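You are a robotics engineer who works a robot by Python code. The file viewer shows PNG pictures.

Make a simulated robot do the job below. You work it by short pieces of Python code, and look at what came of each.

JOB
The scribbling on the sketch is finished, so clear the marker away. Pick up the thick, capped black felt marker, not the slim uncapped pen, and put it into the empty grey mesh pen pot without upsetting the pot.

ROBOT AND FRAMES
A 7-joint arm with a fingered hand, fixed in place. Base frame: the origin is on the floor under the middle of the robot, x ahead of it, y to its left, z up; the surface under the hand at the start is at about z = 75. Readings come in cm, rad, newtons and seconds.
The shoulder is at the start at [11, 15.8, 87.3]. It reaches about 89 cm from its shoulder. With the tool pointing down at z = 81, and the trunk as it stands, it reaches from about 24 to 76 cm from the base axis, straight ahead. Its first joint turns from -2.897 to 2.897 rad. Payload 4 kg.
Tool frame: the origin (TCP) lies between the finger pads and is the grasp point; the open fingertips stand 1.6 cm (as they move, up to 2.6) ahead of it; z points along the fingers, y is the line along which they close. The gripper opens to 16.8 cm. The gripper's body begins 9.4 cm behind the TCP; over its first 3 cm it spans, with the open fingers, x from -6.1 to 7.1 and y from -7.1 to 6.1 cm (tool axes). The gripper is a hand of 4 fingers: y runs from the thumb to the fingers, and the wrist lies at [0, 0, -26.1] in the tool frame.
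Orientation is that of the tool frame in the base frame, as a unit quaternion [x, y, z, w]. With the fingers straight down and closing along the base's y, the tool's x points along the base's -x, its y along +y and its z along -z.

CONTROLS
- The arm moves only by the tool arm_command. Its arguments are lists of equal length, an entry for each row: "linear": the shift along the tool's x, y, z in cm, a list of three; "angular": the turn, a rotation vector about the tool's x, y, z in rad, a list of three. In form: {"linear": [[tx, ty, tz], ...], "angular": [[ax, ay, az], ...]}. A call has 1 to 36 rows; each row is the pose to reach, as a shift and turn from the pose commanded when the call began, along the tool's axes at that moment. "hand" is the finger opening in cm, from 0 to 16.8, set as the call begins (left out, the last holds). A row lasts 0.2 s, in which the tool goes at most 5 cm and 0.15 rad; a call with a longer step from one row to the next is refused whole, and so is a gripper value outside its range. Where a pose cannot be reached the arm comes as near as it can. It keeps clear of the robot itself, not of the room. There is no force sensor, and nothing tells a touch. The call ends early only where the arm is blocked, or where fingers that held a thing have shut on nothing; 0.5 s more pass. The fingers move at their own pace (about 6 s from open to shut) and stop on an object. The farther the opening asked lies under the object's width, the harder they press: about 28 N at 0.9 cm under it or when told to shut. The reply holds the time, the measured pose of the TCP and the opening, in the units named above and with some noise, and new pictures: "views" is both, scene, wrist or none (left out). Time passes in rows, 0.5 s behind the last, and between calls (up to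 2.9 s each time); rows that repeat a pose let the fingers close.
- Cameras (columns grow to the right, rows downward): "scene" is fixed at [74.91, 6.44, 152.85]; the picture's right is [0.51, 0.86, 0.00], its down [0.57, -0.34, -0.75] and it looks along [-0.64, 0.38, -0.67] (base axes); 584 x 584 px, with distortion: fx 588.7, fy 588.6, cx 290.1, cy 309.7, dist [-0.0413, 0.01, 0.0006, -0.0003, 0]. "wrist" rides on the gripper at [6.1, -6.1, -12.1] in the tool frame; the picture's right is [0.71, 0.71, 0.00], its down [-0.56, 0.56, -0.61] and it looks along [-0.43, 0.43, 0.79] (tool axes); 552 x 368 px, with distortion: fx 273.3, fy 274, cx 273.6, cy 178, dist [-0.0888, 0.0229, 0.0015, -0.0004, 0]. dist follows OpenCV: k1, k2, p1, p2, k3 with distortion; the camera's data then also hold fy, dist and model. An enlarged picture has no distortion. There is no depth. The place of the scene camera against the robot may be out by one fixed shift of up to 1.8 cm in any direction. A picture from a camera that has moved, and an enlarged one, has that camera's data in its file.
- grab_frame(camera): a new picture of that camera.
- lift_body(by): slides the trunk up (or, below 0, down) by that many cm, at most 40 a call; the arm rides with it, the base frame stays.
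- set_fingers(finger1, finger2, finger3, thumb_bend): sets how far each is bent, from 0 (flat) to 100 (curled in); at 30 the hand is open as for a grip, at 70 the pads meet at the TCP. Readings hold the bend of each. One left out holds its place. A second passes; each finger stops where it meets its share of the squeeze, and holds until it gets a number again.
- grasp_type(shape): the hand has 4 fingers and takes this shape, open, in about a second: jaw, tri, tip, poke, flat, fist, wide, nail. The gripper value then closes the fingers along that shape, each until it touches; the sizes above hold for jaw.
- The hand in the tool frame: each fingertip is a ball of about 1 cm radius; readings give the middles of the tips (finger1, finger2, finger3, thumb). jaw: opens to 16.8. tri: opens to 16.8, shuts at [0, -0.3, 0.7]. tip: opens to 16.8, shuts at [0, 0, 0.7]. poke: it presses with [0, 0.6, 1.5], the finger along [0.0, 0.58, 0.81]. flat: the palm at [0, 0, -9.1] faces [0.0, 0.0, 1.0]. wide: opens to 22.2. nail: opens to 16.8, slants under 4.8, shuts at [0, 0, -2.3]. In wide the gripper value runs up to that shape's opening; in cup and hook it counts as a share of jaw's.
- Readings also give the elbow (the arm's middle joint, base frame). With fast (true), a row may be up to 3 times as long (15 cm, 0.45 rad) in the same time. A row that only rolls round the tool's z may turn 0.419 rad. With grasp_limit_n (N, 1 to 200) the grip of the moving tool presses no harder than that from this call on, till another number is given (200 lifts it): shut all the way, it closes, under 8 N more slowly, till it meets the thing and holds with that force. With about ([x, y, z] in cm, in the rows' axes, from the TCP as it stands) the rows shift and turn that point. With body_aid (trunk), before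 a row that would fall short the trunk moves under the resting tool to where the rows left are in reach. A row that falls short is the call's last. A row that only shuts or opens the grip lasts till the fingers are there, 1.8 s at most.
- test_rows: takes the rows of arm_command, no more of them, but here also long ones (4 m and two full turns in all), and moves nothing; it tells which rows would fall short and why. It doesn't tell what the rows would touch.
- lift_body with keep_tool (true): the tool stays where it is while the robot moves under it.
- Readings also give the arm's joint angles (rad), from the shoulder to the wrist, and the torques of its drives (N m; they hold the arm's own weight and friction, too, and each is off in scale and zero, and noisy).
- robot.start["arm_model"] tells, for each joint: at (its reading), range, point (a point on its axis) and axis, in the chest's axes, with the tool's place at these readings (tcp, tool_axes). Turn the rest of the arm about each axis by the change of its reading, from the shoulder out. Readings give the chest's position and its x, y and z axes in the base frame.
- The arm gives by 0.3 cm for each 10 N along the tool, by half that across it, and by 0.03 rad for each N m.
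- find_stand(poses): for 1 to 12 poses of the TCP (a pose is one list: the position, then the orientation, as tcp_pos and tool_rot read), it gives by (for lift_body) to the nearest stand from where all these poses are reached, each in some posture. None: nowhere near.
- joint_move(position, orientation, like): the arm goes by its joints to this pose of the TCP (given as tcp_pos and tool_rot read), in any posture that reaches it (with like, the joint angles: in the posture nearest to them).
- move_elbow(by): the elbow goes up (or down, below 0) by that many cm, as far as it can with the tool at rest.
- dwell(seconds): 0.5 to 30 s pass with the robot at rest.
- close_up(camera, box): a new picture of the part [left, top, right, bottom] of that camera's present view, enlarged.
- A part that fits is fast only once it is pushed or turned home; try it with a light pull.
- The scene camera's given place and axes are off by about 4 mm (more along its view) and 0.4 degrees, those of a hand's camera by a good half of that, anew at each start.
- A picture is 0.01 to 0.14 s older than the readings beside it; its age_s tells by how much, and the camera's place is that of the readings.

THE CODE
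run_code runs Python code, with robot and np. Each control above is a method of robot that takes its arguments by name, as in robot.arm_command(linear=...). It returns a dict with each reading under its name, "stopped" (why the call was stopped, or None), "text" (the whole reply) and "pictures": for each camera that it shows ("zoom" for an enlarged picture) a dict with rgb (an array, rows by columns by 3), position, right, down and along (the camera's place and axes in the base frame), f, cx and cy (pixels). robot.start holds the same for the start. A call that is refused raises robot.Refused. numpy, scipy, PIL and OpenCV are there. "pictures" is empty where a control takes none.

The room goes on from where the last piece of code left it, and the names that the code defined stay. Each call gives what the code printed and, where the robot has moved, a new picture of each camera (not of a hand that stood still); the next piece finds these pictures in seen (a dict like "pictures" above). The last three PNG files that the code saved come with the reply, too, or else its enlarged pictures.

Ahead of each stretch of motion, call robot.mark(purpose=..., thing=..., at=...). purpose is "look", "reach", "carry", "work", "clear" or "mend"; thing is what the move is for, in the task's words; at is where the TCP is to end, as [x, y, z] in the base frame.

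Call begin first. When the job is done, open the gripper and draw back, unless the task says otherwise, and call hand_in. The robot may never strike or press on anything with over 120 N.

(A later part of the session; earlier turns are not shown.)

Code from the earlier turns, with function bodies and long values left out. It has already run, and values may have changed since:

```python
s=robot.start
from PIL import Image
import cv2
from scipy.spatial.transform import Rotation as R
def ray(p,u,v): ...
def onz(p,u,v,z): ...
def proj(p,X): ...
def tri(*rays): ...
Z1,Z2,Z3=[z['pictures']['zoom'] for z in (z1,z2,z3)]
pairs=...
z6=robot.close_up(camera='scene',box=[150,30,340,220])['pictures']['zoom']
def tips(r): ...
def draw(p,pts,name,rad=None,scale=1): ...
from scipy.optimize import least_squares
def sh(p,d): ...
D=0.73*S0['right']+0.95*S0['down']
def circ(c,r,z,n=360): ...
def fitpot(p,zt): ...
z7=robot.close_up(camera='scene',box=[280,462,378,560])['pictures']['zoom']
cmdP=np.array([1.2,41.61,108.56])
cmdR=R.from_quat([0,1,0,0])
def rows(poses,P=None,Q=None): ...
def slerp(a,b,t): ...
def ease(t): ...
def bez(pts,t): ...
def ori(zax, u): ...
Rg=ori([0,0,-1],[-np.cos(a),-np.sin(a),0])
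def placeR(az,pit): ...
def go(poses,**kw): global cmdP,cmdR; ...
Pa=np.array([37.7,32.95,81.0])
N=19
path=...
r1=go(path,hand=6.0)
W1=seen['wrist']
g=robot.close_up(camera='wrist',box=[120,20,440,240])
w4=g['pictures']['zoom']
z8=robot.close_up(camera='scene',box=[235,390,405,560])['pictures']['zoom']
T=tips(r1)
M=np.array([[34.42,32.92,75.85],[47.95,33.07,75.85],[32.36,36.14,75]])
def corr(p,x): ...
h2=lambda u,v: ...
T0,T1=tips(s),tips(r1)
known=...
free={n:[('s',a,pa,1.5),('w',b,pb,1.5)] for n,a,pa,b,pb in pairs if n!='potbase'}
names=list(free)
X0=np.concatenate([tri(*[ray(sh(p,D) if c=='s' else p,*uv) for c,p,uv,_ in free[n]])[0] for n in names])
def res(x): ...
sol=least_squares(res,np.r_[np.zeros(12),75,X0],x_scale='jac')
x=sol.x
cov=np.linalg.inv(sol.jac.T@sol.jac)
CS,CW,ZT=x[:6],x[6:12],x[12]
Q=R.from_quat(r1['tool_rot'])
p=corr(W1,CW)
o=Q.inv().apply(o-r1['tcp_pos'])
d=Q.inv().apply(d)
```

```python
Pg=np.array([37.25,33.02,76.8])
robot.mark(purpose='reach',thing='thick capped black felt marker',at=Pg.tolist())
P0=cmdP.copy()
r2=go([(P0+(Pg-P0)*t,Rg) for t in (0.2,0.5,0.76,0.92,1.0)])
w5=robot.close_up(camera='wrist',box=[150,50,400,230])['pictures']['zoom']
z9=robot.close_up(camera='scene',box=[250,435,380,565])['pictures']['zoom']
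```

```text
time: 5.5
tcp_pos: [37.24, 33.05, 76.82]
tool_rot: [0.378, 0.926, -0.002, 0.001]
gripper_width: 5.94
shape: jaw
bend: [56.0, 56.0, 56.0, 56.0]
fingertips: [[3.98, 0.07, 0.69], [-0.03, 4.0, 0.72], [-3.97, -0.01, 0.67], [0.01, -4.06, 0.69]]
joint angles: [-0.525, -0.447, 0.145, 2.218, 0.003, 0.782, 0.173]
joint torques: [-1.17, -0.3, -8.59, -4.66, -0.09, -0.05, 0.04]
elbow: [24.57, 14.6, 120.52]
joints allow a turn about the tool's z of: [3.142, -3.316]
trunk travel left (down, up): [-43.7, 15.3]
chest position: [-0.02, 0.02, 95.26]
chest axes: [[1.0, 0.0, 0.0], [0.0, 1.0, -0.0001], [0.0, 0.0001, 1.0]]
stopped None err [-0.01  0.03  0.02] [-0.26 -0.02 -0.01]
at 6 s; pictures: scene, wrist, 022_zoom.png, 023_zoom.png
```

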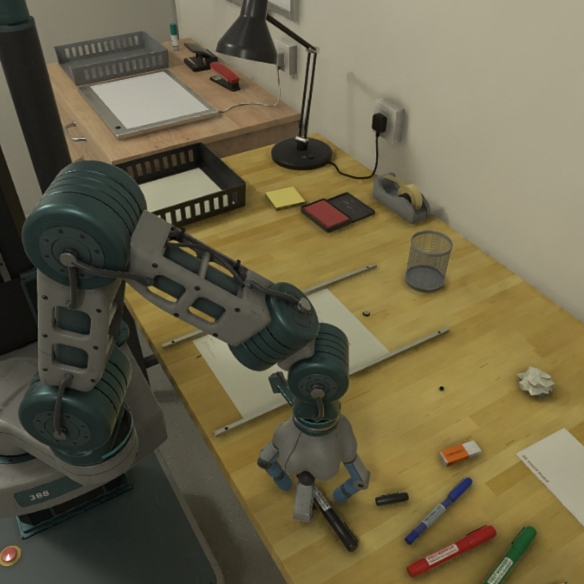

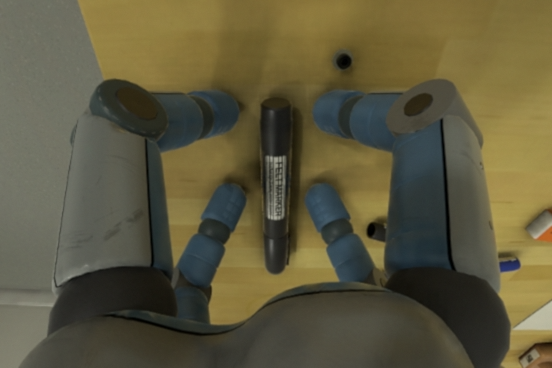

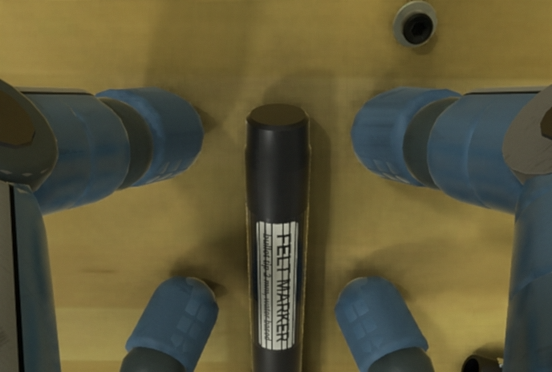

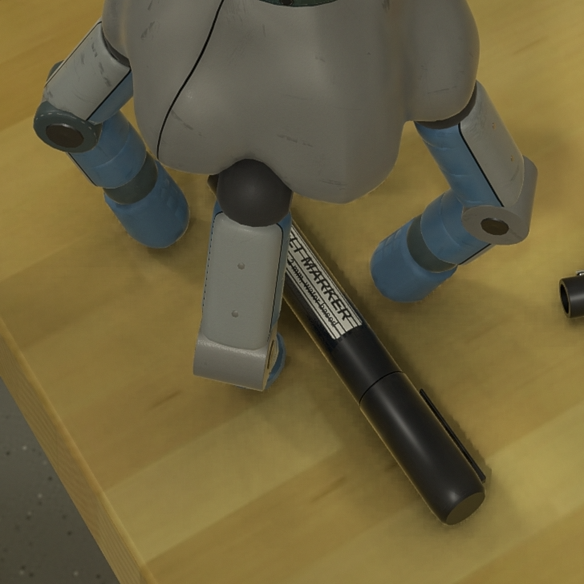

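```python
free['washer'].append(('w',w5,(415,23),1.5));free['tail'].append(('w',w5,(277,115),1.5))
free['lab1'].append(('w',w5,(256,222),2));free['lab2'].append(('w',w5,(259,347),2))
sol=least_squares(res,x,x_scale='jac');x=sol.x
cov=np.linalg.inv(sol.jac.T@sol.jac)
print(x[:3],np.degrees(x[3:6]),x[6:9],np.degrees(x[9:12]),'table',x[12],cov[12,12]**.5,'rms',np.sqrt(np.mean(sol.fun**2)))
for n in('washer','tail','lab1','lab2'):
    print(n,x[13+3*names.index(n):][:3],tri(*[ray(corr(p,x[6:12]),*uv) for c,p,uv,_ in free[n] if c=='w']))
print(w5['f'],w5['position'],w4['position'])
```

```text
[0.38 0.25 0.85] [-0.33  0.14  0.1 ] [-0.11  0.05  0.12] [ 0.01 -0.09  0.04] table 75.28783277091038 0.1262349109179981 rms 0.3441452113614538
washer [32.09 36.06 75.35] (array([32.13, 36.1 , 75.16]), [np.float64(0.013720729662077295), np.float64(0.013720729662068882)])
tail [34.04 32.87 76.14] (array([33.96, 32.85, 76.33]), [np.float64(0.00963737549622974), np.float64(0.009637375496256722)])
lab1 [36.66 32.36 76.91] (array([36.57, 32.35, 77.06]), [np.float64(0.00790668149709277), np.float64(0.007906681497091932)])
lab2 [41.32 32.39 76.96] (array([41.28, 32.39, 77.01]), [np.float64(0.021763729014840458), np.float64(0.021763729014845662)])
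547.7 [28.6  32.89 89.06] [29.04 32.74 93.27]
at 6 s; pictures: none, as the robot has not moved
```

```python
Pg=np.array([37.28,32.98,76.7])
robot.mark(purpose='reach',thing='thick capped black felt marker',at=Pg.tolist())
r3=go([(Pg,Rg)]*8,hand=0,grasp_limit_n=10)
w6=robot.close_up(camera='wrist',box=[150,60,400,280])['pictures']['zoom']
z10=robot.close_up(camera='scene',box=[250,435,380,565])['pictures']['zoom']
```

```text
time: 7.5
tcp_pos: [37.29, 33.08, 76.78]
tool_rot: [0.378, 0.926, -0.001, 0.001]
gripper_width: 2.59
shape: jaw
bend: [64.0, 64.0, 65.0, 64.0]
fingertips: [[2.33, 0.01, 0.66], [0.02, 2.22, 0.62], [-2.09, -0.07, 0.68], [-0.01, -2.03, 0.64]]
joint angles: [-0.525, -0.445, 0.145, 2.218, 0.003, 0.778, 0.173]
joint torques: [-0.25, 0.04, -8.25, -4.05, -0.05, 0.26, 0.0]
elbow: [24.57, 14.6, 120.52]
joints allow a turn about the tool's z of: [3.142, -3.316]
trunk travel left (down, up): [-43.7, 15.3]
chest position: [-0.02, 0.02, 95.25]
chest axes: [[1.0, 0.0, 0.0], [0.0, 1.0, -0.0001], [0.0, 0.0001, 1.0]]
stopped None err [0.01 0.1  0.08] [-0.15 -0.06 -0.01]
at 8 s; pictures: scene, wrist, 026_zoom.png, 027_zoom.png
```

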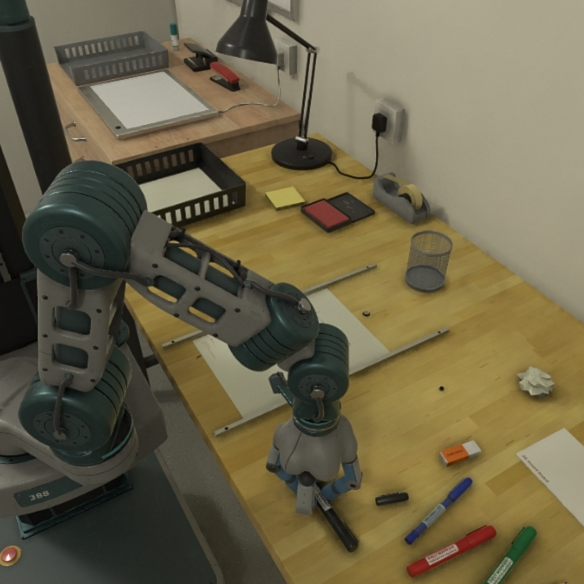

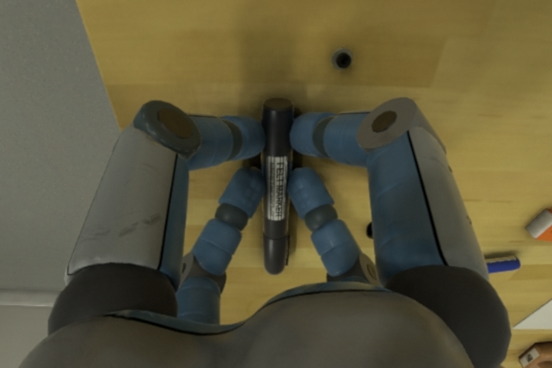

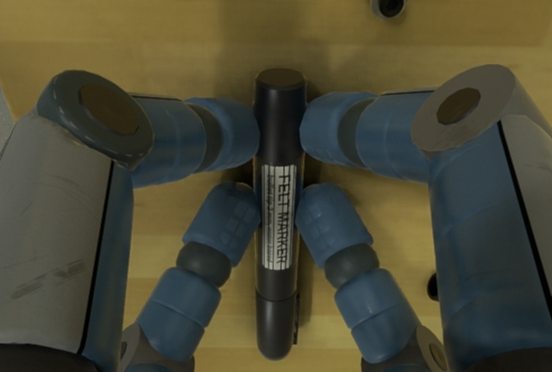

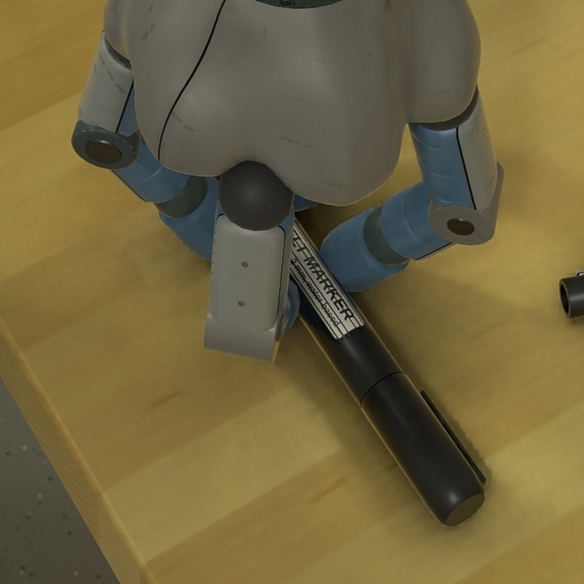

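```python
Pl=Pg+[0,0,4]
robot.mark(purpose='carry',thing='thick capped black felt marker',at=Pl.tolist())
r4=go([(Pg+[0,0,d],Rg) for d in (0.5,1.3,2.2,3.1,4.0)])
w7=robot.close_up(camera='wrist',box=[150,60,400,280])['pictures']['zoom']
z11=robot.close_up(camera='scene',box=[250,425,380,555])['pictures']['zoom']
```

```text
time: 8.9
tcp_pos: [37.27, 32.97, 80.73]
tool_rot: [0.378, 0.926, -0.002, 0.001]
gripper_width: 2.59
shape: jaw
bend: [64.0, 64.0, 65.0, 64.0]
fingertips: [[2.33, 0.01, 0.66], [0.02, 2.22, 0.62], [-2.09, -0.07, 0.68], [-0.01, -2.03, 0.64]]
joint angles: [-0.525, -0.445, 0.052, 2.169, 0.003, 0.922, 0.173]
joint torques: [-0.98, -0.32, -8.07, -5.65, 0.14, 0.08, -0.01]
elbow: [23.46, 12.27, 121.1]
joints allow a turn about the tool's z of: [3.142, -3.316]
trunk travel left (down, up): [-43.7, 15.3]
chest position: [-0.02, 0.03, 95.25]
chest axes: [[1.0, 0.0, 0.0], [0.0, 1.0, -0.0002], [0.0, 0.0002, 1.0]]
stopped None err [-0.01 -0.01  0.03] [-0.26 -0.02 -0.01]
at 9 s; pictures: scene, wrist, 030_zoom.png, 031_zoom.png
```

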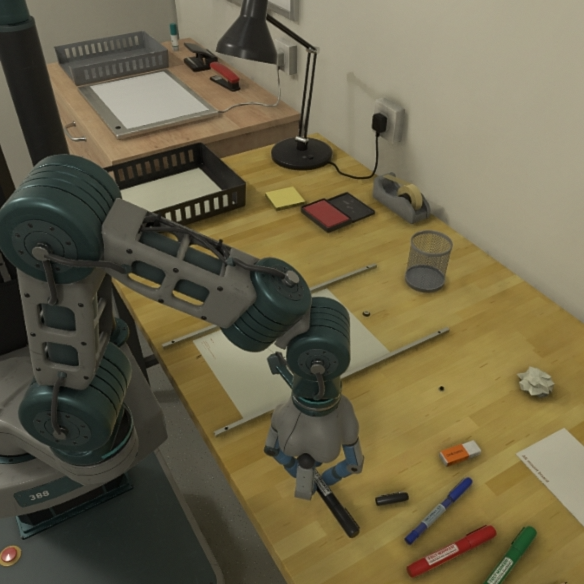

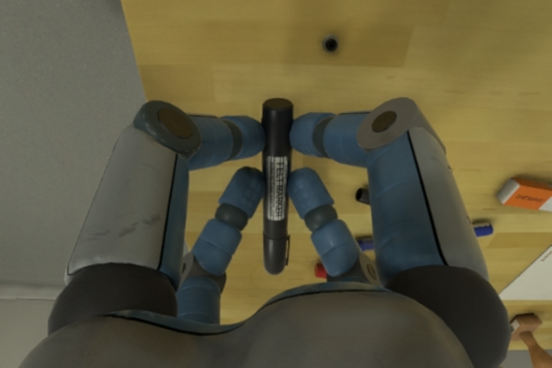

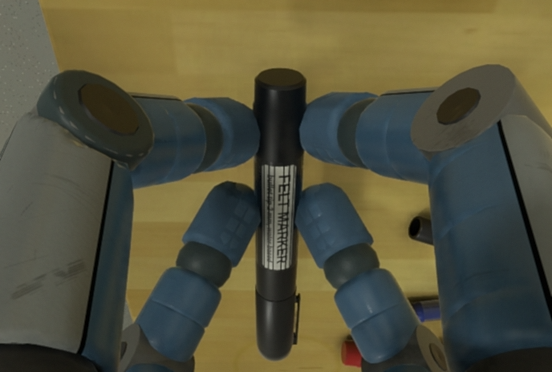

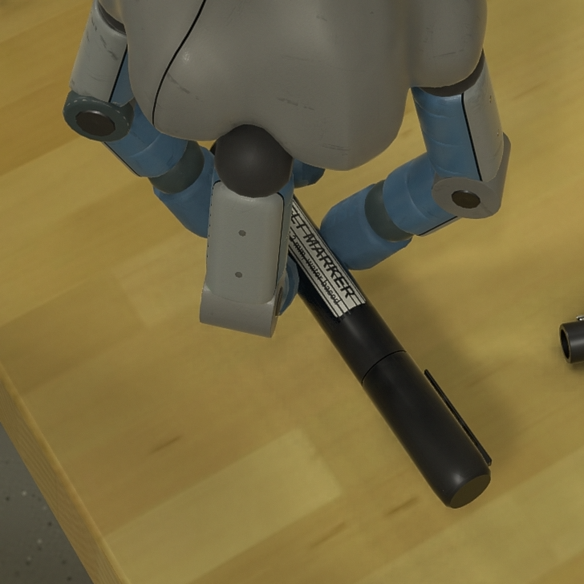

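```python
CS,CW,ZT=x[:6],x[6:12],75.22
pf=fitpot(corr(Z2,CS),75.28)[0];pot=pf[:2];ZR=75.28+pf[3];print(pf,ZR)
U=np.array([1,-1,0])/2**.5
mk=np.array([U*t+[0.08,0.08,0.68] for t in np.linspace(3.25,-10.25,28)])
def fingers(r):
    P=[];rad=[]
    rk=6.8-(4-r)*0.5
    for d in([1,0],[0,1],[-1,0],[0,-1]):
        d=np.array(d,float)
        for t in np.linspace(0,1,10):
            P.append(np.r_[d*(r+(rk-r)*t),0.7-5.2*t]);rad.append(1.0 if t==0 else 1.2 if t<.8 else 1.55)
            P.append(np.r_[d*(rk+(4.5-rk)*t),-4.5-5*t]);rad.append(1.5)
    return np.array(P),np.array(rad)
rim=circ(pot,3.95,ZR-0.1,120)
for pit in(0,10,15,20,25):
  Rp,h=placeR(100,pit)
  for off in(-1.0,-1.7):
    for drop in np.arange(0,6,0.05):
        end=np.r_[pot,ZT+0.3+drop+0.7*np.sin(np.radians(pit))]+off*h
        P=end-Rp.apply(mk[-1]);F,rad=fingers(2.9);F=P+Rp.apply(F)
        c=(np.linalg.norm(F[:,None]-rim[None],axis=2).min(1)-rad-0.13).min()
        if c>0.6:break
    m=P+Rp.apply(mk);cm=np.linalg.norm(m[:,None]-rim[None],axis=2).min()-1
    print(pit,off,'drop',round(drop,2),P,'marker-rim',round(cm,2))
```

```text
[ 7.65 79.    4.08  9.61  4.1 ] 84.88755428299135
0 -1.0 drop 4.0 [ 7.83 77.33 89.77] marker-rim 1.96
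0 -1.7 drop 3.75 [ 7.95 76.64 89.52] marker-rim 1.25
10 -1.0 drop 3.8 [ 7.52 79.09 89.65] marker-rim 2.84
10 -1.7 drop 3.7 [ 7.64 78.4  89.55] marker-rim 2.16
15 -1.0 drop 3.7 [ 7.37 79.96 89.48] marker-rim 2.39
15 -1.7 drop 3.65 [ 7.49 79.27 89.43] marker-rim 2.58
20 -1.0 drop 3.65 [ 7.21 80.82 89.27] marker-rim 1.82
20 -1.7 drop 3.55 [ 7.34 80.13 89.17] marker-rim 2.44
25 -1.0 drop 3.65 [ 7.07 81.66 89.04] marker-rim 1.24
25 -1.7 drop 3.45 [ 7.19 80.97 88.84] marker-rim 1.79
at 9 s; pictures: none, as the robot has not moved
```

```python
Rp,h=placeR(98,18)
Pin=np.r_[pot,79.1]-1.7*h-Rp.apply(mk[-1]);Pup=Pin+[0,0,8.3]+0.9*h
print(Pin,Pup)
N=24;P0=cmdP.copy()
path=[(bez([P0,P0+[-1,3,12],Pup+[8,-14,6],Pup],ease(t)),slerp(Rg,Rp,ease((t-0.04)/0.94))) for t in np.linspace(0,1,N+1)[1:]]
prev=(P0,Rg);ok=True
for p,q in path:
    m=p+q.apply(mk);c=np.linalg.norm(m[:,None]-rim[None],axis=2).min()
    st,an=np.linalg.norm(p-prev[0]),(prev[1].inv()*q).magnitude();prev=(p,q)
    print(p,'end',m[-1],'wrist',p+q.apply([0,0,-26.1]),round(c,1),round(st,1),round(an,3));ok&=c>2.5 and st<5 and an<.15 and m[:,2].min()>79.5
t=robot.test_rows(**rows(path+[(Pin,Rp)]))['text'];print(t,ok)
if ok and t.startswith('every'):
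    robot.mark(purpose='carry',thing='thick capped black felt marker',at=Pup.tolist())
    r5=go(path)
    w8=robot.close_up(camera='wrist',box=[130,80,420,320])['pictures']['zoom']
    z12=robot.close_up(camera='scene',box=[340,135,505,300])['pictures']['zoom']
```

```text
[ 7.42 79.8  89.06] [ 7.3  80.69 97.36]
[37.26 33.03 80.88] end [47.51 33.25 80.2 ] wrist [ 37.26  33.03 106.98] 49.2 0.2 0.0
[37.2  33.19 81.41] end [47.44 33.34 80.66] wrist [ 37.36  33.05 107.51] 48.9 0.6 0.011
[37.04 33.52 82.24] end [47.27 33.46 81.32] wrist [ 37.65  32.98 108.33] 48.4 0.9 0.031
[36.74 34.08 83.34] end [46.94 33.72 82.13] wrist [ 38.04  32.9  109.38] 47.6 1.3 0.049
[36.24 34.97 84.66] end [46.36 34.21 83.07] wrist [ 38.4   32.9  110.59] 46.4 1.7 0.064
[35.47 36.25 86.17] end [45.46 35.02 84.1 ] wrist [ 38.64  33.06 111.88] 44.8 2.1 0.078
[34.42 37.96 87.8 ] end [44.2  36.24 85.16] wrist [ 38.64  33.43 113.15] 42.7 2.6 0.09
[33.05 40.13 89.5 ] end [42.53 37.9  86.22] wrist [ 38.33  34.06 114.33] 40.2 3.1 0.1
[31.37 42.74 91.2 ] end [40.45 40.03 87.23] wrist [ 37.64  34.97 115.32] 37.3 3.5 0.109
[29.42 45.76 92.86] end [38.   42.61 88.16] wrist [ 36.55  36.17 116.06] 34.2 4.0 0.115
[27.25 49.12 94.4 ] end [35.21 45.59 88.95] wrist [ 35.04  37.62 116.5 ] 30.8 4.3 0.119
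[24.91 52.71 95.78] end [32.18 48.9  89.6 ] wrist [ 33.15  39.3  116.6 ] 27.6 4.5 0.121
[22.5  56.43 96.95] end [29.   52.44 90.07] wrist [ 30.94  41.15 116.35] 24.5 4.6 0.122
[20.08 60.16 97.87] end [25.77 56.1  90.34] wrist [ 28.47  43.12 115.77] 21.8 4.5 0.12
[17.75 63.79 98.54] end [22.6  59.75 90.43] wrist [ 25.85  45.12 114.88] 19.2 4.4 0.117
[15.56 67.21 98.93] end [19.6  63.29 90.33] wrist [ 23.19  47.11 113.74] 16.0 4.1 0.112
[13.59 70.32 99.08] end [16.84 66.59 90.08] wrist [ 20.59  49.   112.41] 12.5 3.7 0.105
[11.87 73.07 99.01] end [14.4  69.58 89.68] wrist [ 18.15  50.74 110.98] 9.1 3.2 0.095
[10.43 75.41 98.77] end [12.32 72.18 89.2 ] wrist [ 15.95  52.29 109.53] 6.2 2.8 0.084
[ 9.28 77.32 98.42] end [10.62 74.34 88.68] wrist [ 14.08  53.59 108.17] 4.2 2.3 0.071
[ 8.4  78.8  98.04] end [ 9.33 76.04 88.19] wrist [ 12.59  54.64 106.99] 3.4 1.8 0.057
[ 7.79 79.85 97.69] end [ 8.42 77.26 87.77] wrist [ 11.52  55.42 106.09] 3.6 1.3 0.04
[ 7.42 80.48 97.45] end [ 7.9  77.98 87.49] wrist [ 10.91  55.91 105.55] 4.0 0.8 0.021
[ 7.3  80.69 97.36] end [ 7.76 78.21 87.4 ] wrist [ 10.75  56.11 105.42] 4.1 0.3 0.003
every row is in reach
fingertips at the last pose, as now bent (base frame): [[8.9, 81.1, 90.4], [9.0, 80.1, 87.4], [6.0, 79.7, 87.5], [5.9, 80.6, 90.2]] True
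time: 10.7
tcp_pos: [34.16, 38.42, 88.14]
tool_rot: [0.479, 0.869, 0.04, -0.118]
gripper_width: 0.51
shape: jaw
bend: [68.0, 68.0, 68.0, 69.0]
fingertips: [[1.38, -0.01, 0.68], [0.01, 1.37, 0.67], [-1.31, 0.11, 0.73], [-0.09, -1.24, 0.76]]
joint angles: [-0.552, -0.26, 0.019, 1.972, -0.539, 1.073, 0.735]
joint torques: [-0.26, 0.21, -8.41, -6.06, -0.39, -0.21, 0.03]
elbow: [22.68, 11.8, 121.46]
joints allow a turn about the tool's z of: [2.443, -4.014]
trunk travel left (down, up): [-43.7, 15.3]
chest position: [-0.01, 0.04, 95.25]
chest axes: [[1.0, 0.0, -0.0001], [0.0, 1.0, -0.0004], [0.0001, 0.0004, 1.0]]
stopped in row 8: the held thing left the tool; the commanded pose is now the measured one
stopped stopped in row 8: the held thing left the tool; the commanded pose is now the measured one err [ 26.86 -42.27  -9.22] [-41.47 -48.05  57.44]
at 11 s; pictures: scene, wrist, 035_zoom.png, 036_zoom.png
```

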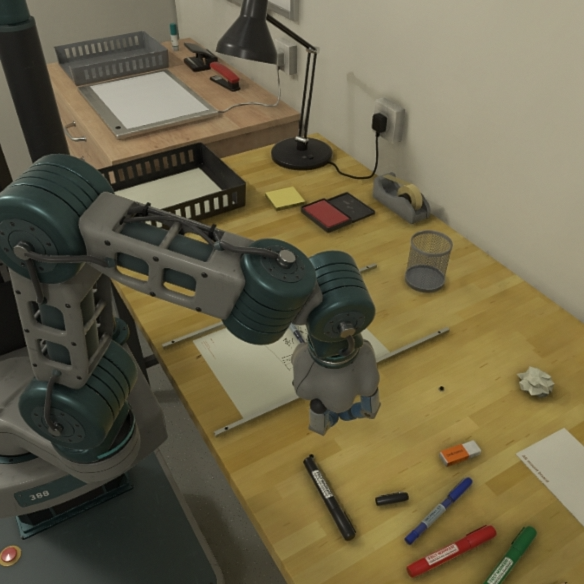

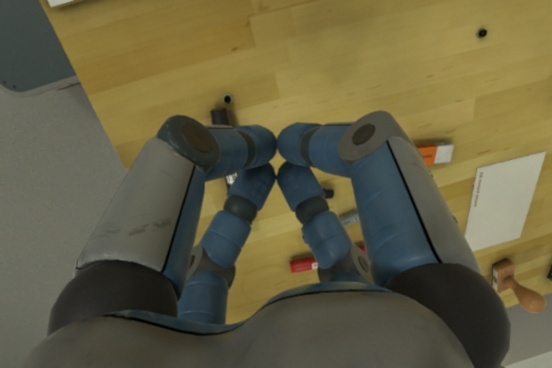

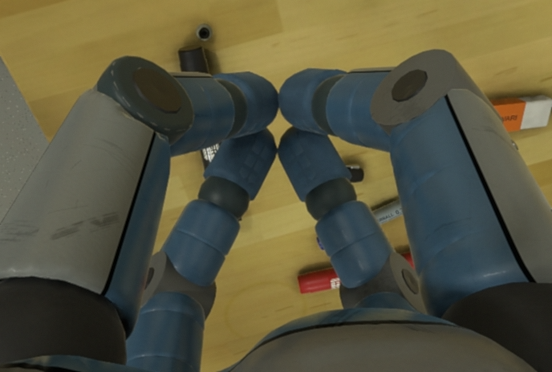

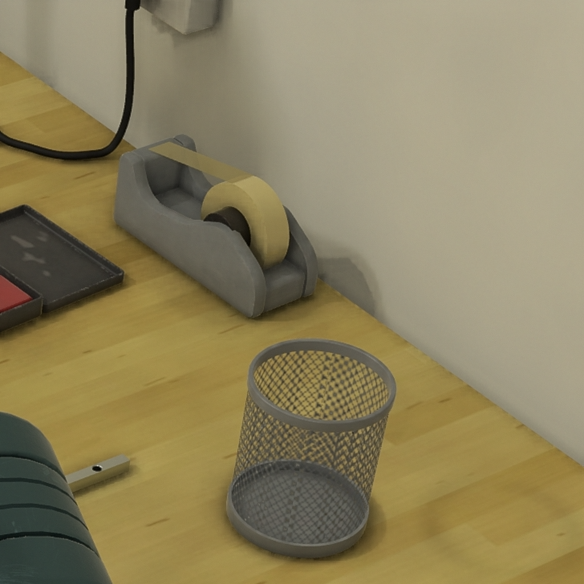

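```python
cmdP=np.array(r5['tcp_pos']);cmdR=R.from_quat(r5['tool_rot'])
z13=robot.close_up(camera='scene',box=[280,445,380,545])['pictures']['zoom']
gam=lambda a,k=2:cv2.resize((255*(a/255.)**0.6).astype(np.uint8),None,fx=k,fy=k,interpolation=cv2.INTER_CUBIC)
Image.fromarray(gam(z13['rgb'])).save('a.png')
Image.fromarray(gam(np.hstack([w6['rgb'][50:,190:370],w7['rgb'][50:,190:370]]),4)).save('b.png')
Image.fromarray(gam(np.hstack([z10['rgb'][150:560,180:520],z11['rgb'][150:560,180:520]]),2)).save('c.png')
```

```text
at 11 s; pictures: a.png, b.png, c.png
```

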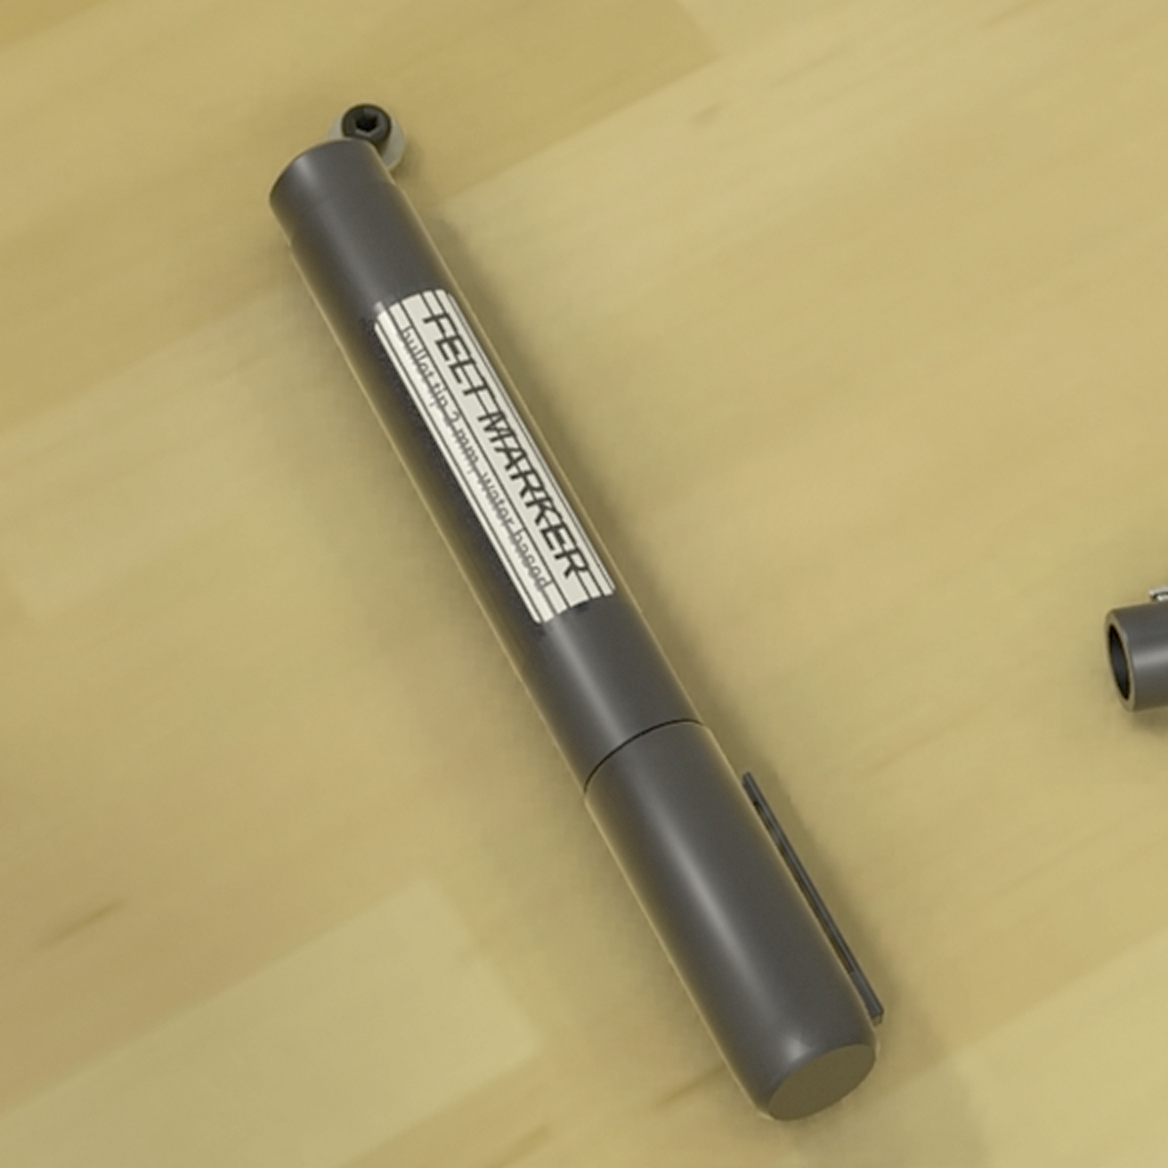

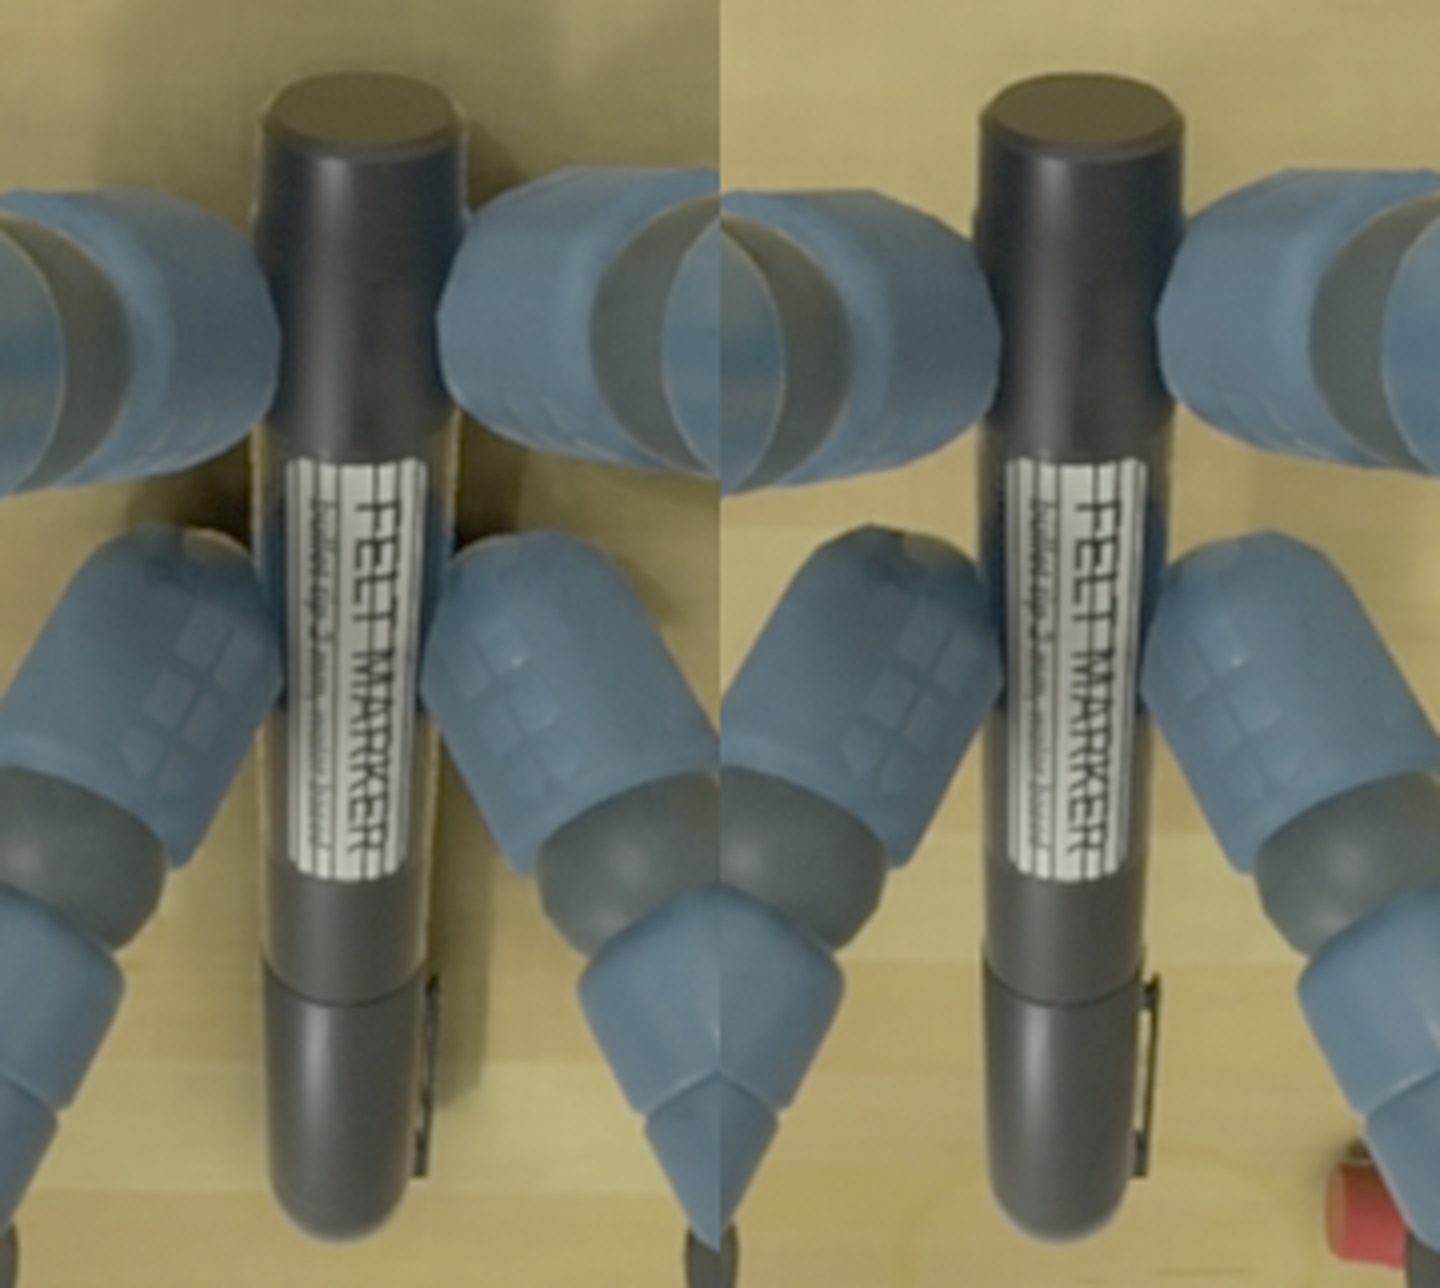

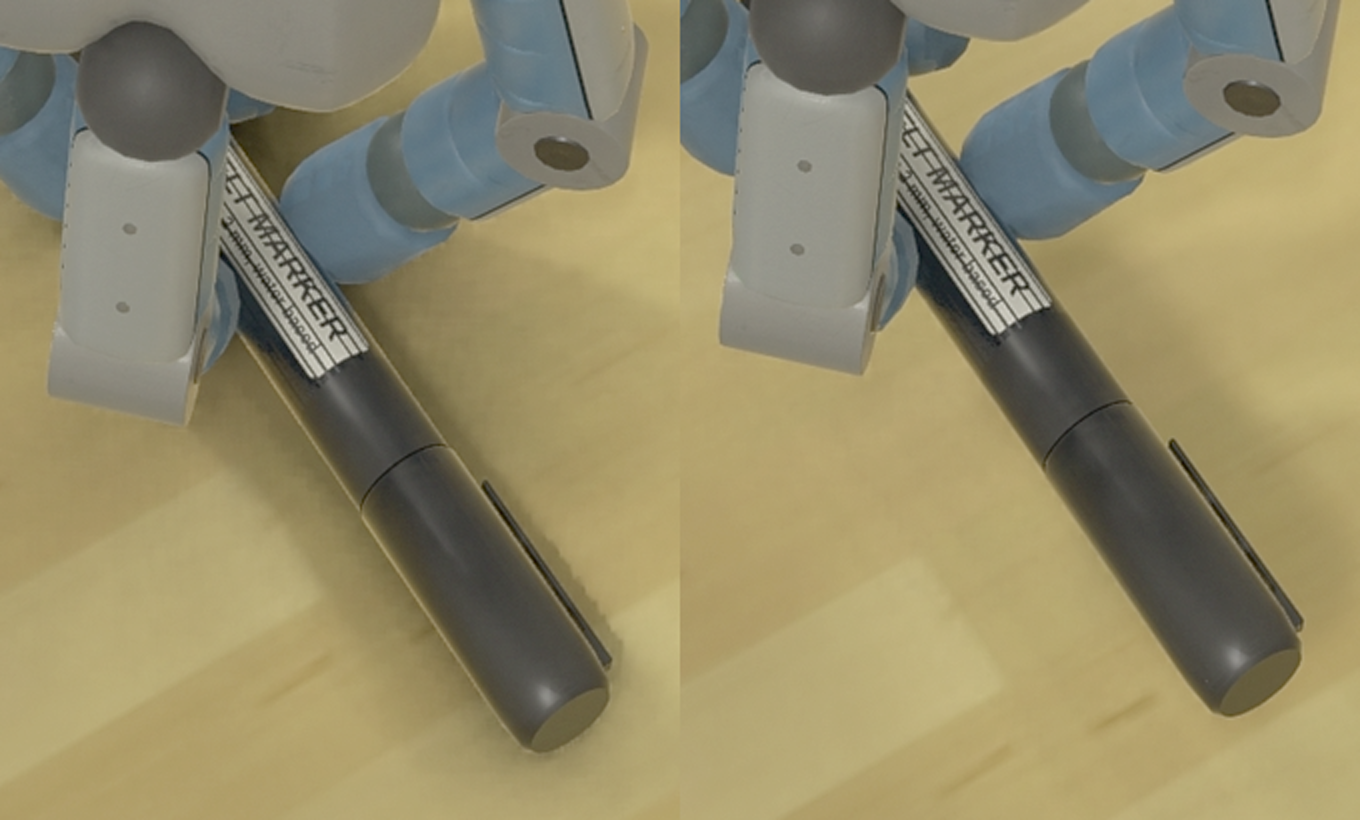

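```python
p=corr(z13,CS);zz=76.14
a1=(onz(p,*h2(292,250),zz)+onz(p,*h2(402,192),zz))/2
a2=(onz(p,*h2(745,1078),zz)+onz(p,*h2(866,1015),zz))/2
e=onz(p,*h2(820,1082),zz);ax=(a2-a1)/np.linalg.norm(a2-a1);tail=e-13.45*ax
print(a1,a2,e,tail,np.degrees(np.arctan2(ax[1],ax[0])),onz(p,*h2(325,170),zz))
Rg=ori([0,0,-1],-ax);G=a1+ax*((tail-a1)@ax+3.4);print(G)
Pa=np.r_[G[:2],79.5];P0=cmdP.copy();Q0=cmdR
path=[(bez([P0,Pa+[0,0,6],Pa],ease(t)),slerp(Q0,Rg,ease(t*1.15))) for t in np.linspace(0,1,11)[1:]]
t=robot.test_rows(**rows(path))['text'];print(t)
if t.startswith('every'):
    robot.mark(purpose='mend',thing='thick capped black felt marker',at=Pa.tolist())
    r6=go(path,hand=5.8)
    w9=robot.close_up(camera='wrist',box=[150,40,400,260])['pictures']['zoom']
    draw(corr(w9,CW),np.r_[tips(r6),[tail,e]],'a.png',0.9,2)
```

```text
[33.37 34.92 76.14] [45.6  33.6  76.14] [46.04 33.5  76.14] [32.67 34.94 76.14] -6.149061435288969 [32.58 35.08 76.14]
[36.06 34.63 76.14]
every row is in reach
fingertips at the last pose, as now bent (base frame): [[35.2, 35.7, 78.9], [37.1, 35.4, 78.9], [36.9, 33.6, 78.9], [35.1, 33.8, 78.9]]
time: 13.2
tcp_pos: [36.17, 34.65, 79.49]
tool_rot: [0.433, 0.902, 0.001, 0.0]
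gripper_width: 5.86
shape: jaw
bend: [56.0, 56.0, 56.0, 56.0]
fingertips: [[3.9, 0.0, 0.78], [-0.04, 3.81, 0.7], [-3.76, 0.02, 0.75], [-0.06, -3.91, 0.72]]
joint angles: [-0.583, -0.422, 0.084, 2.18, 0.002, 0.876, 0.33]
joint torques: [-0.9, -0.04, -8.82, -5.4, 0.01, 0.09, 0.03]
elbow: [23.02, 13.93, 120.9]
joints allow a turn about the tool's z of: [2.967, -3.491]
trunk travel left (down, up): [-43.7, 15.3]
chest position: [-0.02, 0.02, 95.25]
chest axes: [[1.0, 0.0, 0.0], [0.0, 1.0, -0.0001], [0.0, 0.0001, 1.0]]
stopped None err [ 0.11  0.02 -0.01] [ 0.1  -0.05 -0.14]
at 13 s; pictures: scene, wrist, a.png
```

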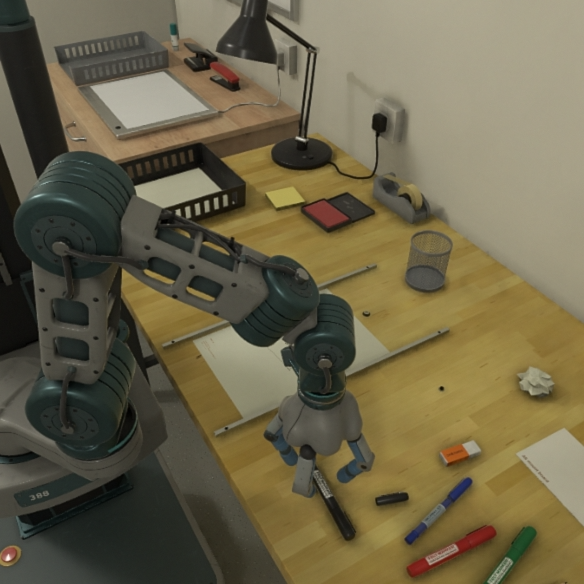

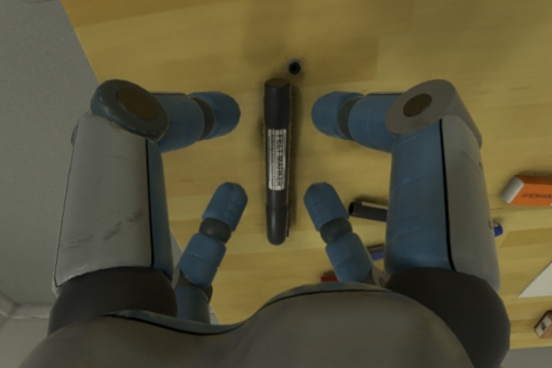

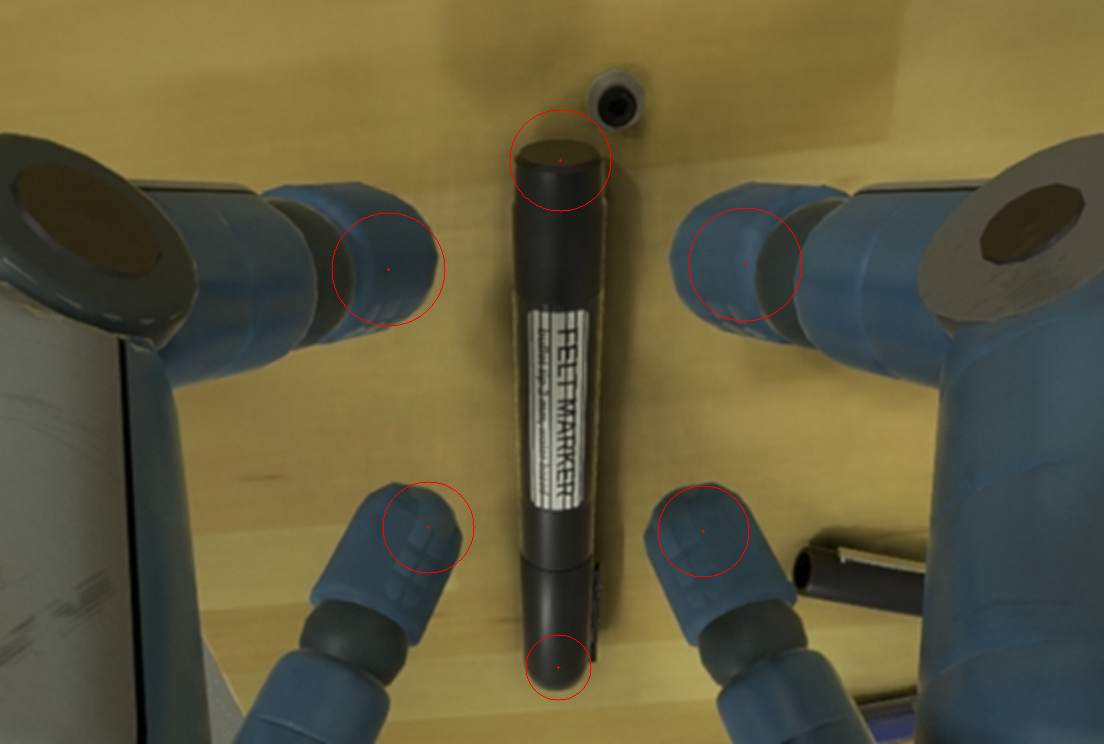

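```python
Pg=np.array([36.0,34.7,76.35])
robot.mark(purpose='mend',thing='thick capped black felt marker',at=Pg.tolist())
P0=cmdP.copy()
r7=go([(P0+(Pg-P0)*t,Rg) for t in (0.25,0.55,0.78,0.92,1.0)])
w10=robot.close_up(camera='wrist',box=[150,40,400,260])['pictures']['zoom']
z14=robot.close_up(camera='scene',box=[250,420,380,550])['pictures']['zoom']
Image.fromarray(gam(w10['rgb'])).save('a.png');Image.fromarray(gam(z14['rgb'])).save('b.png')
```

```text
time: 14.4
tcp_pos: [35.9, 34.77, 76.71]
tool_rot: [0.434, 0.901, 0.002, 0.001]
gripper_width: 5.88
shape: jaw
bend: [56.0, 56.0, 56.0, 56.0]
fingertips: [[3.92, 0.02, 0.58], [-0.04, 3.81, 0.7], [-3.76, 0.02, 0.75], [-0.03, -3.93, 0.66]]
joint angles: [-0.583, -0.424, 0.154, 2.21, 0.002, 0.775, 0.332]
joint torques: [-0.97, -0.07, -6.36, -3.35, -0.02, -0.26, 0.02]
elbow: [23.88, 15.66, 120.78]
joints allow a turn about the tool's z of: [2.967, -3.491]
trunk travel left (down, up): [-43.7, 15.3]
chest position: [-0.06, -0.01, 95.28]
chest axes: [[1.0, 0.0, 0.0004], [0.0, 1.0, 0.0003], [-0.0004, -0.0003, 1.0]]
stopped None err [-0.1   0.07  0.36] [ 0.16 -0.2  -0.29]
at 14 s; pictures: scene, wrist, a.png, b.png
```

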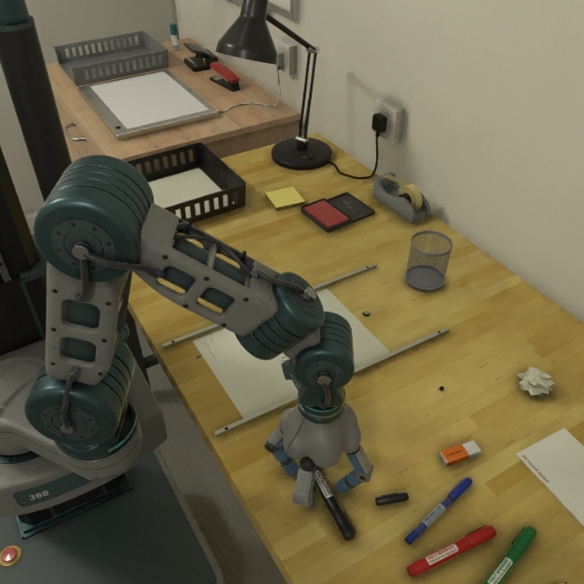

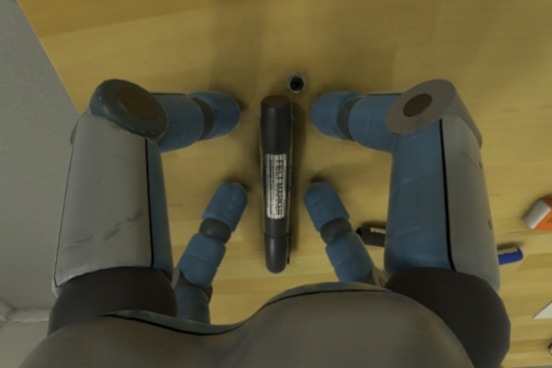

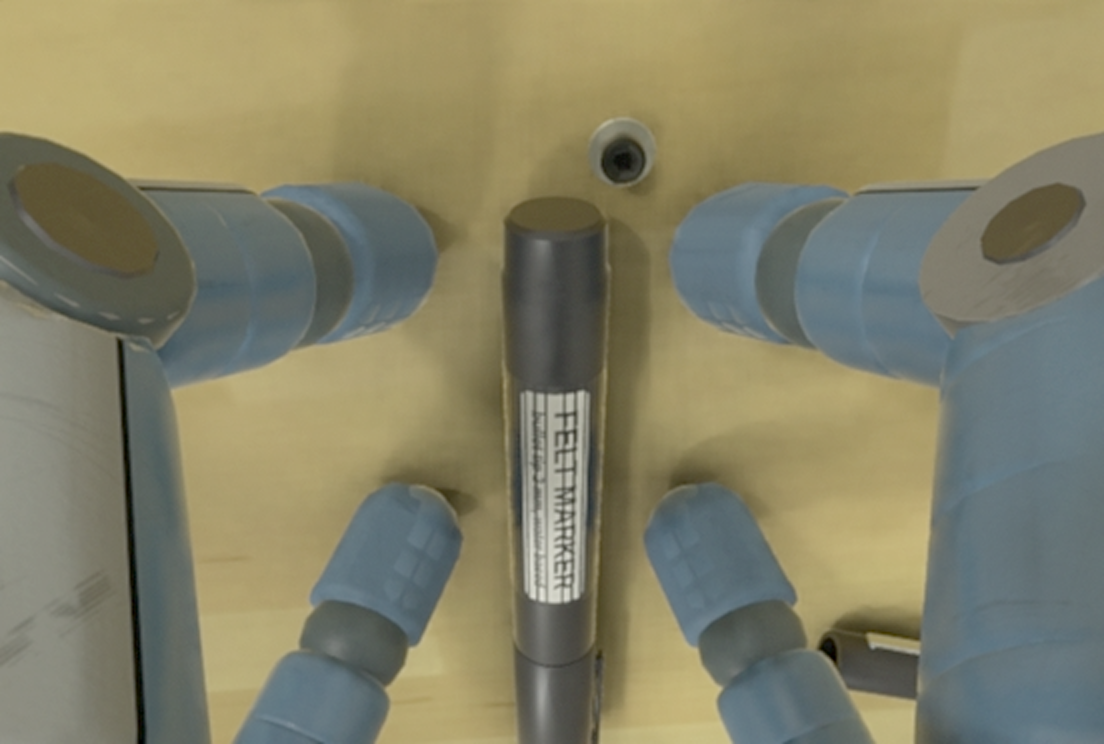

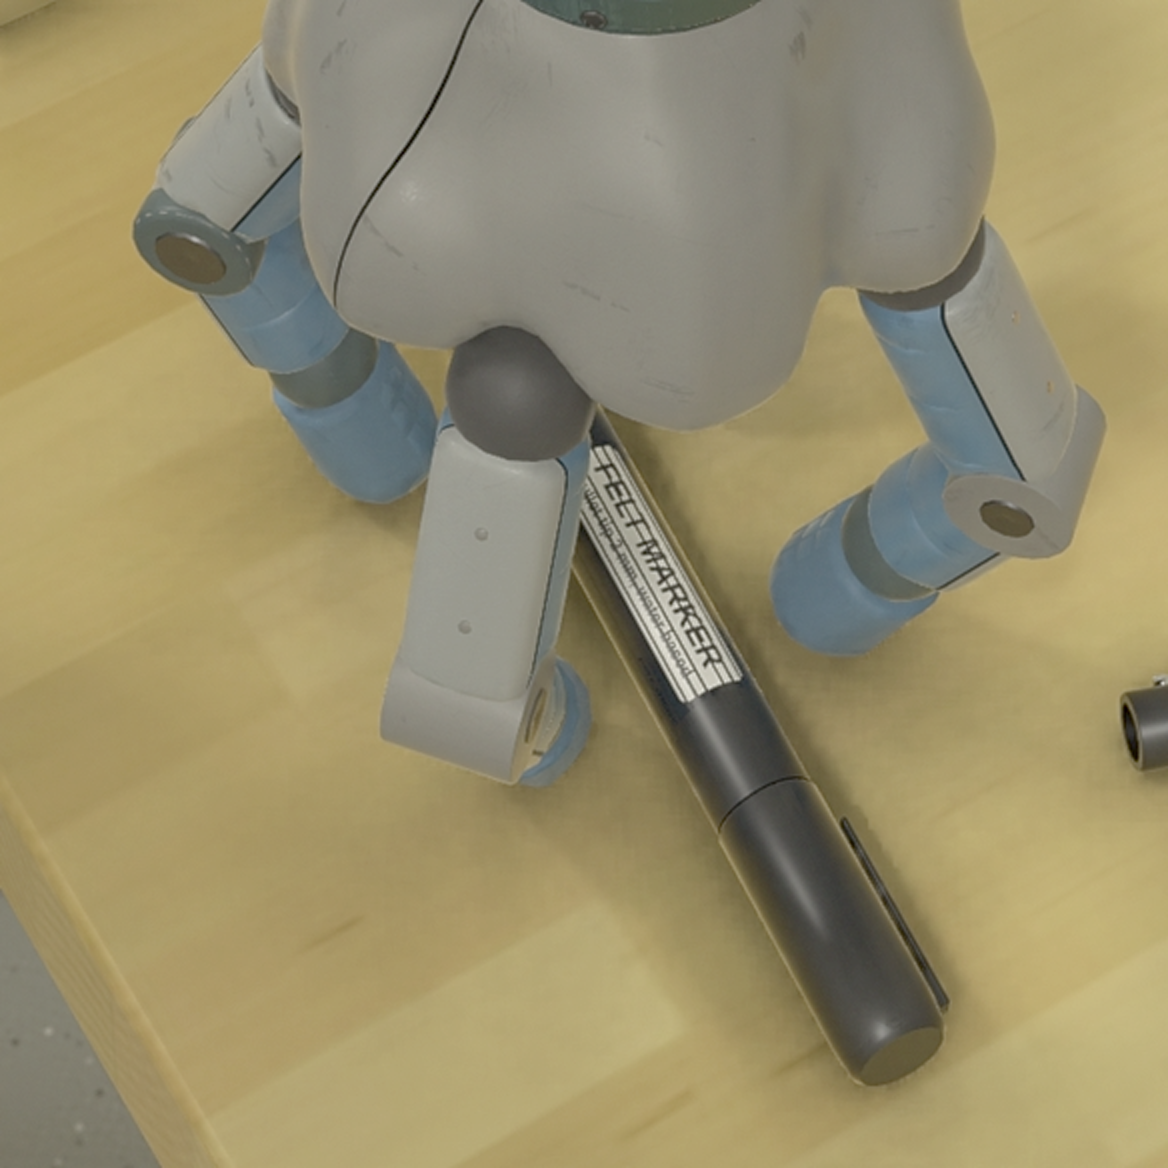

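```python
Pg=np.array([36.1,34.7,76.62])
robot.mark(purpose='mend',thing='thick capped black felt marker',at=Pg.tolist())
r8=go([(Pg,Rg)]*9,hand=0,grasp_limit_n=5)
w11=robot.close_up(camera='wrist',box=[150,60,400,280])['pictures']['zoom']
z15=robot.close_up(camera='scene',box=[250,420,380,550])['pictures']['zoom']
Image.fromarray(gam(np.hstack([w6['rgb'][50:,190:370],w11['rgb'][50:,190:370]]),4)).save('a.png');Image.fromarray(gam(z15['rgb'])).save('b.png')
```

```text
time: 16.4
tcp_pos: [36.12, 34.79, 76.76]
tool_rot: [0.429, 0.903, 0.001, 0.002]
gripper_width: 2.84
shape: jaw
bend: [64.0, 64.0, 64.0, 63.0]
fingertips: [[2.32, -0.03, 0.56], [0.01, 2.32, 0.57], [-2.29, -0.07, 0.6], [0.09, -2.16, 0.62]]
joint angles: [-0.583, -0.426, 0.154, 2.208, 0.003, 0.778, 0.323]
joint torques: [-0.41, -0.14, -7.51, -3.92, -0.11, 0.44, -0.07]
elbow: [24.11, 15.55, 120.56]
joints allow a turn about the tool's z of: [2.967, -3.491]
trunk travel left (down, up): [-43.7, 15.3]
chest position: [-0.03, 0.02, 95.25]
chest axes: [[1.0, 0.0, 0.0001], [0.0, 1.0, -0.0001], [-0.0001, 0.0001, 1.0]]
stopped None err [0.02 0.09 0.14] [ 0.   -0.26  0.33]
at 16 s; pictures: scene, wrist, a.png, b.png
```

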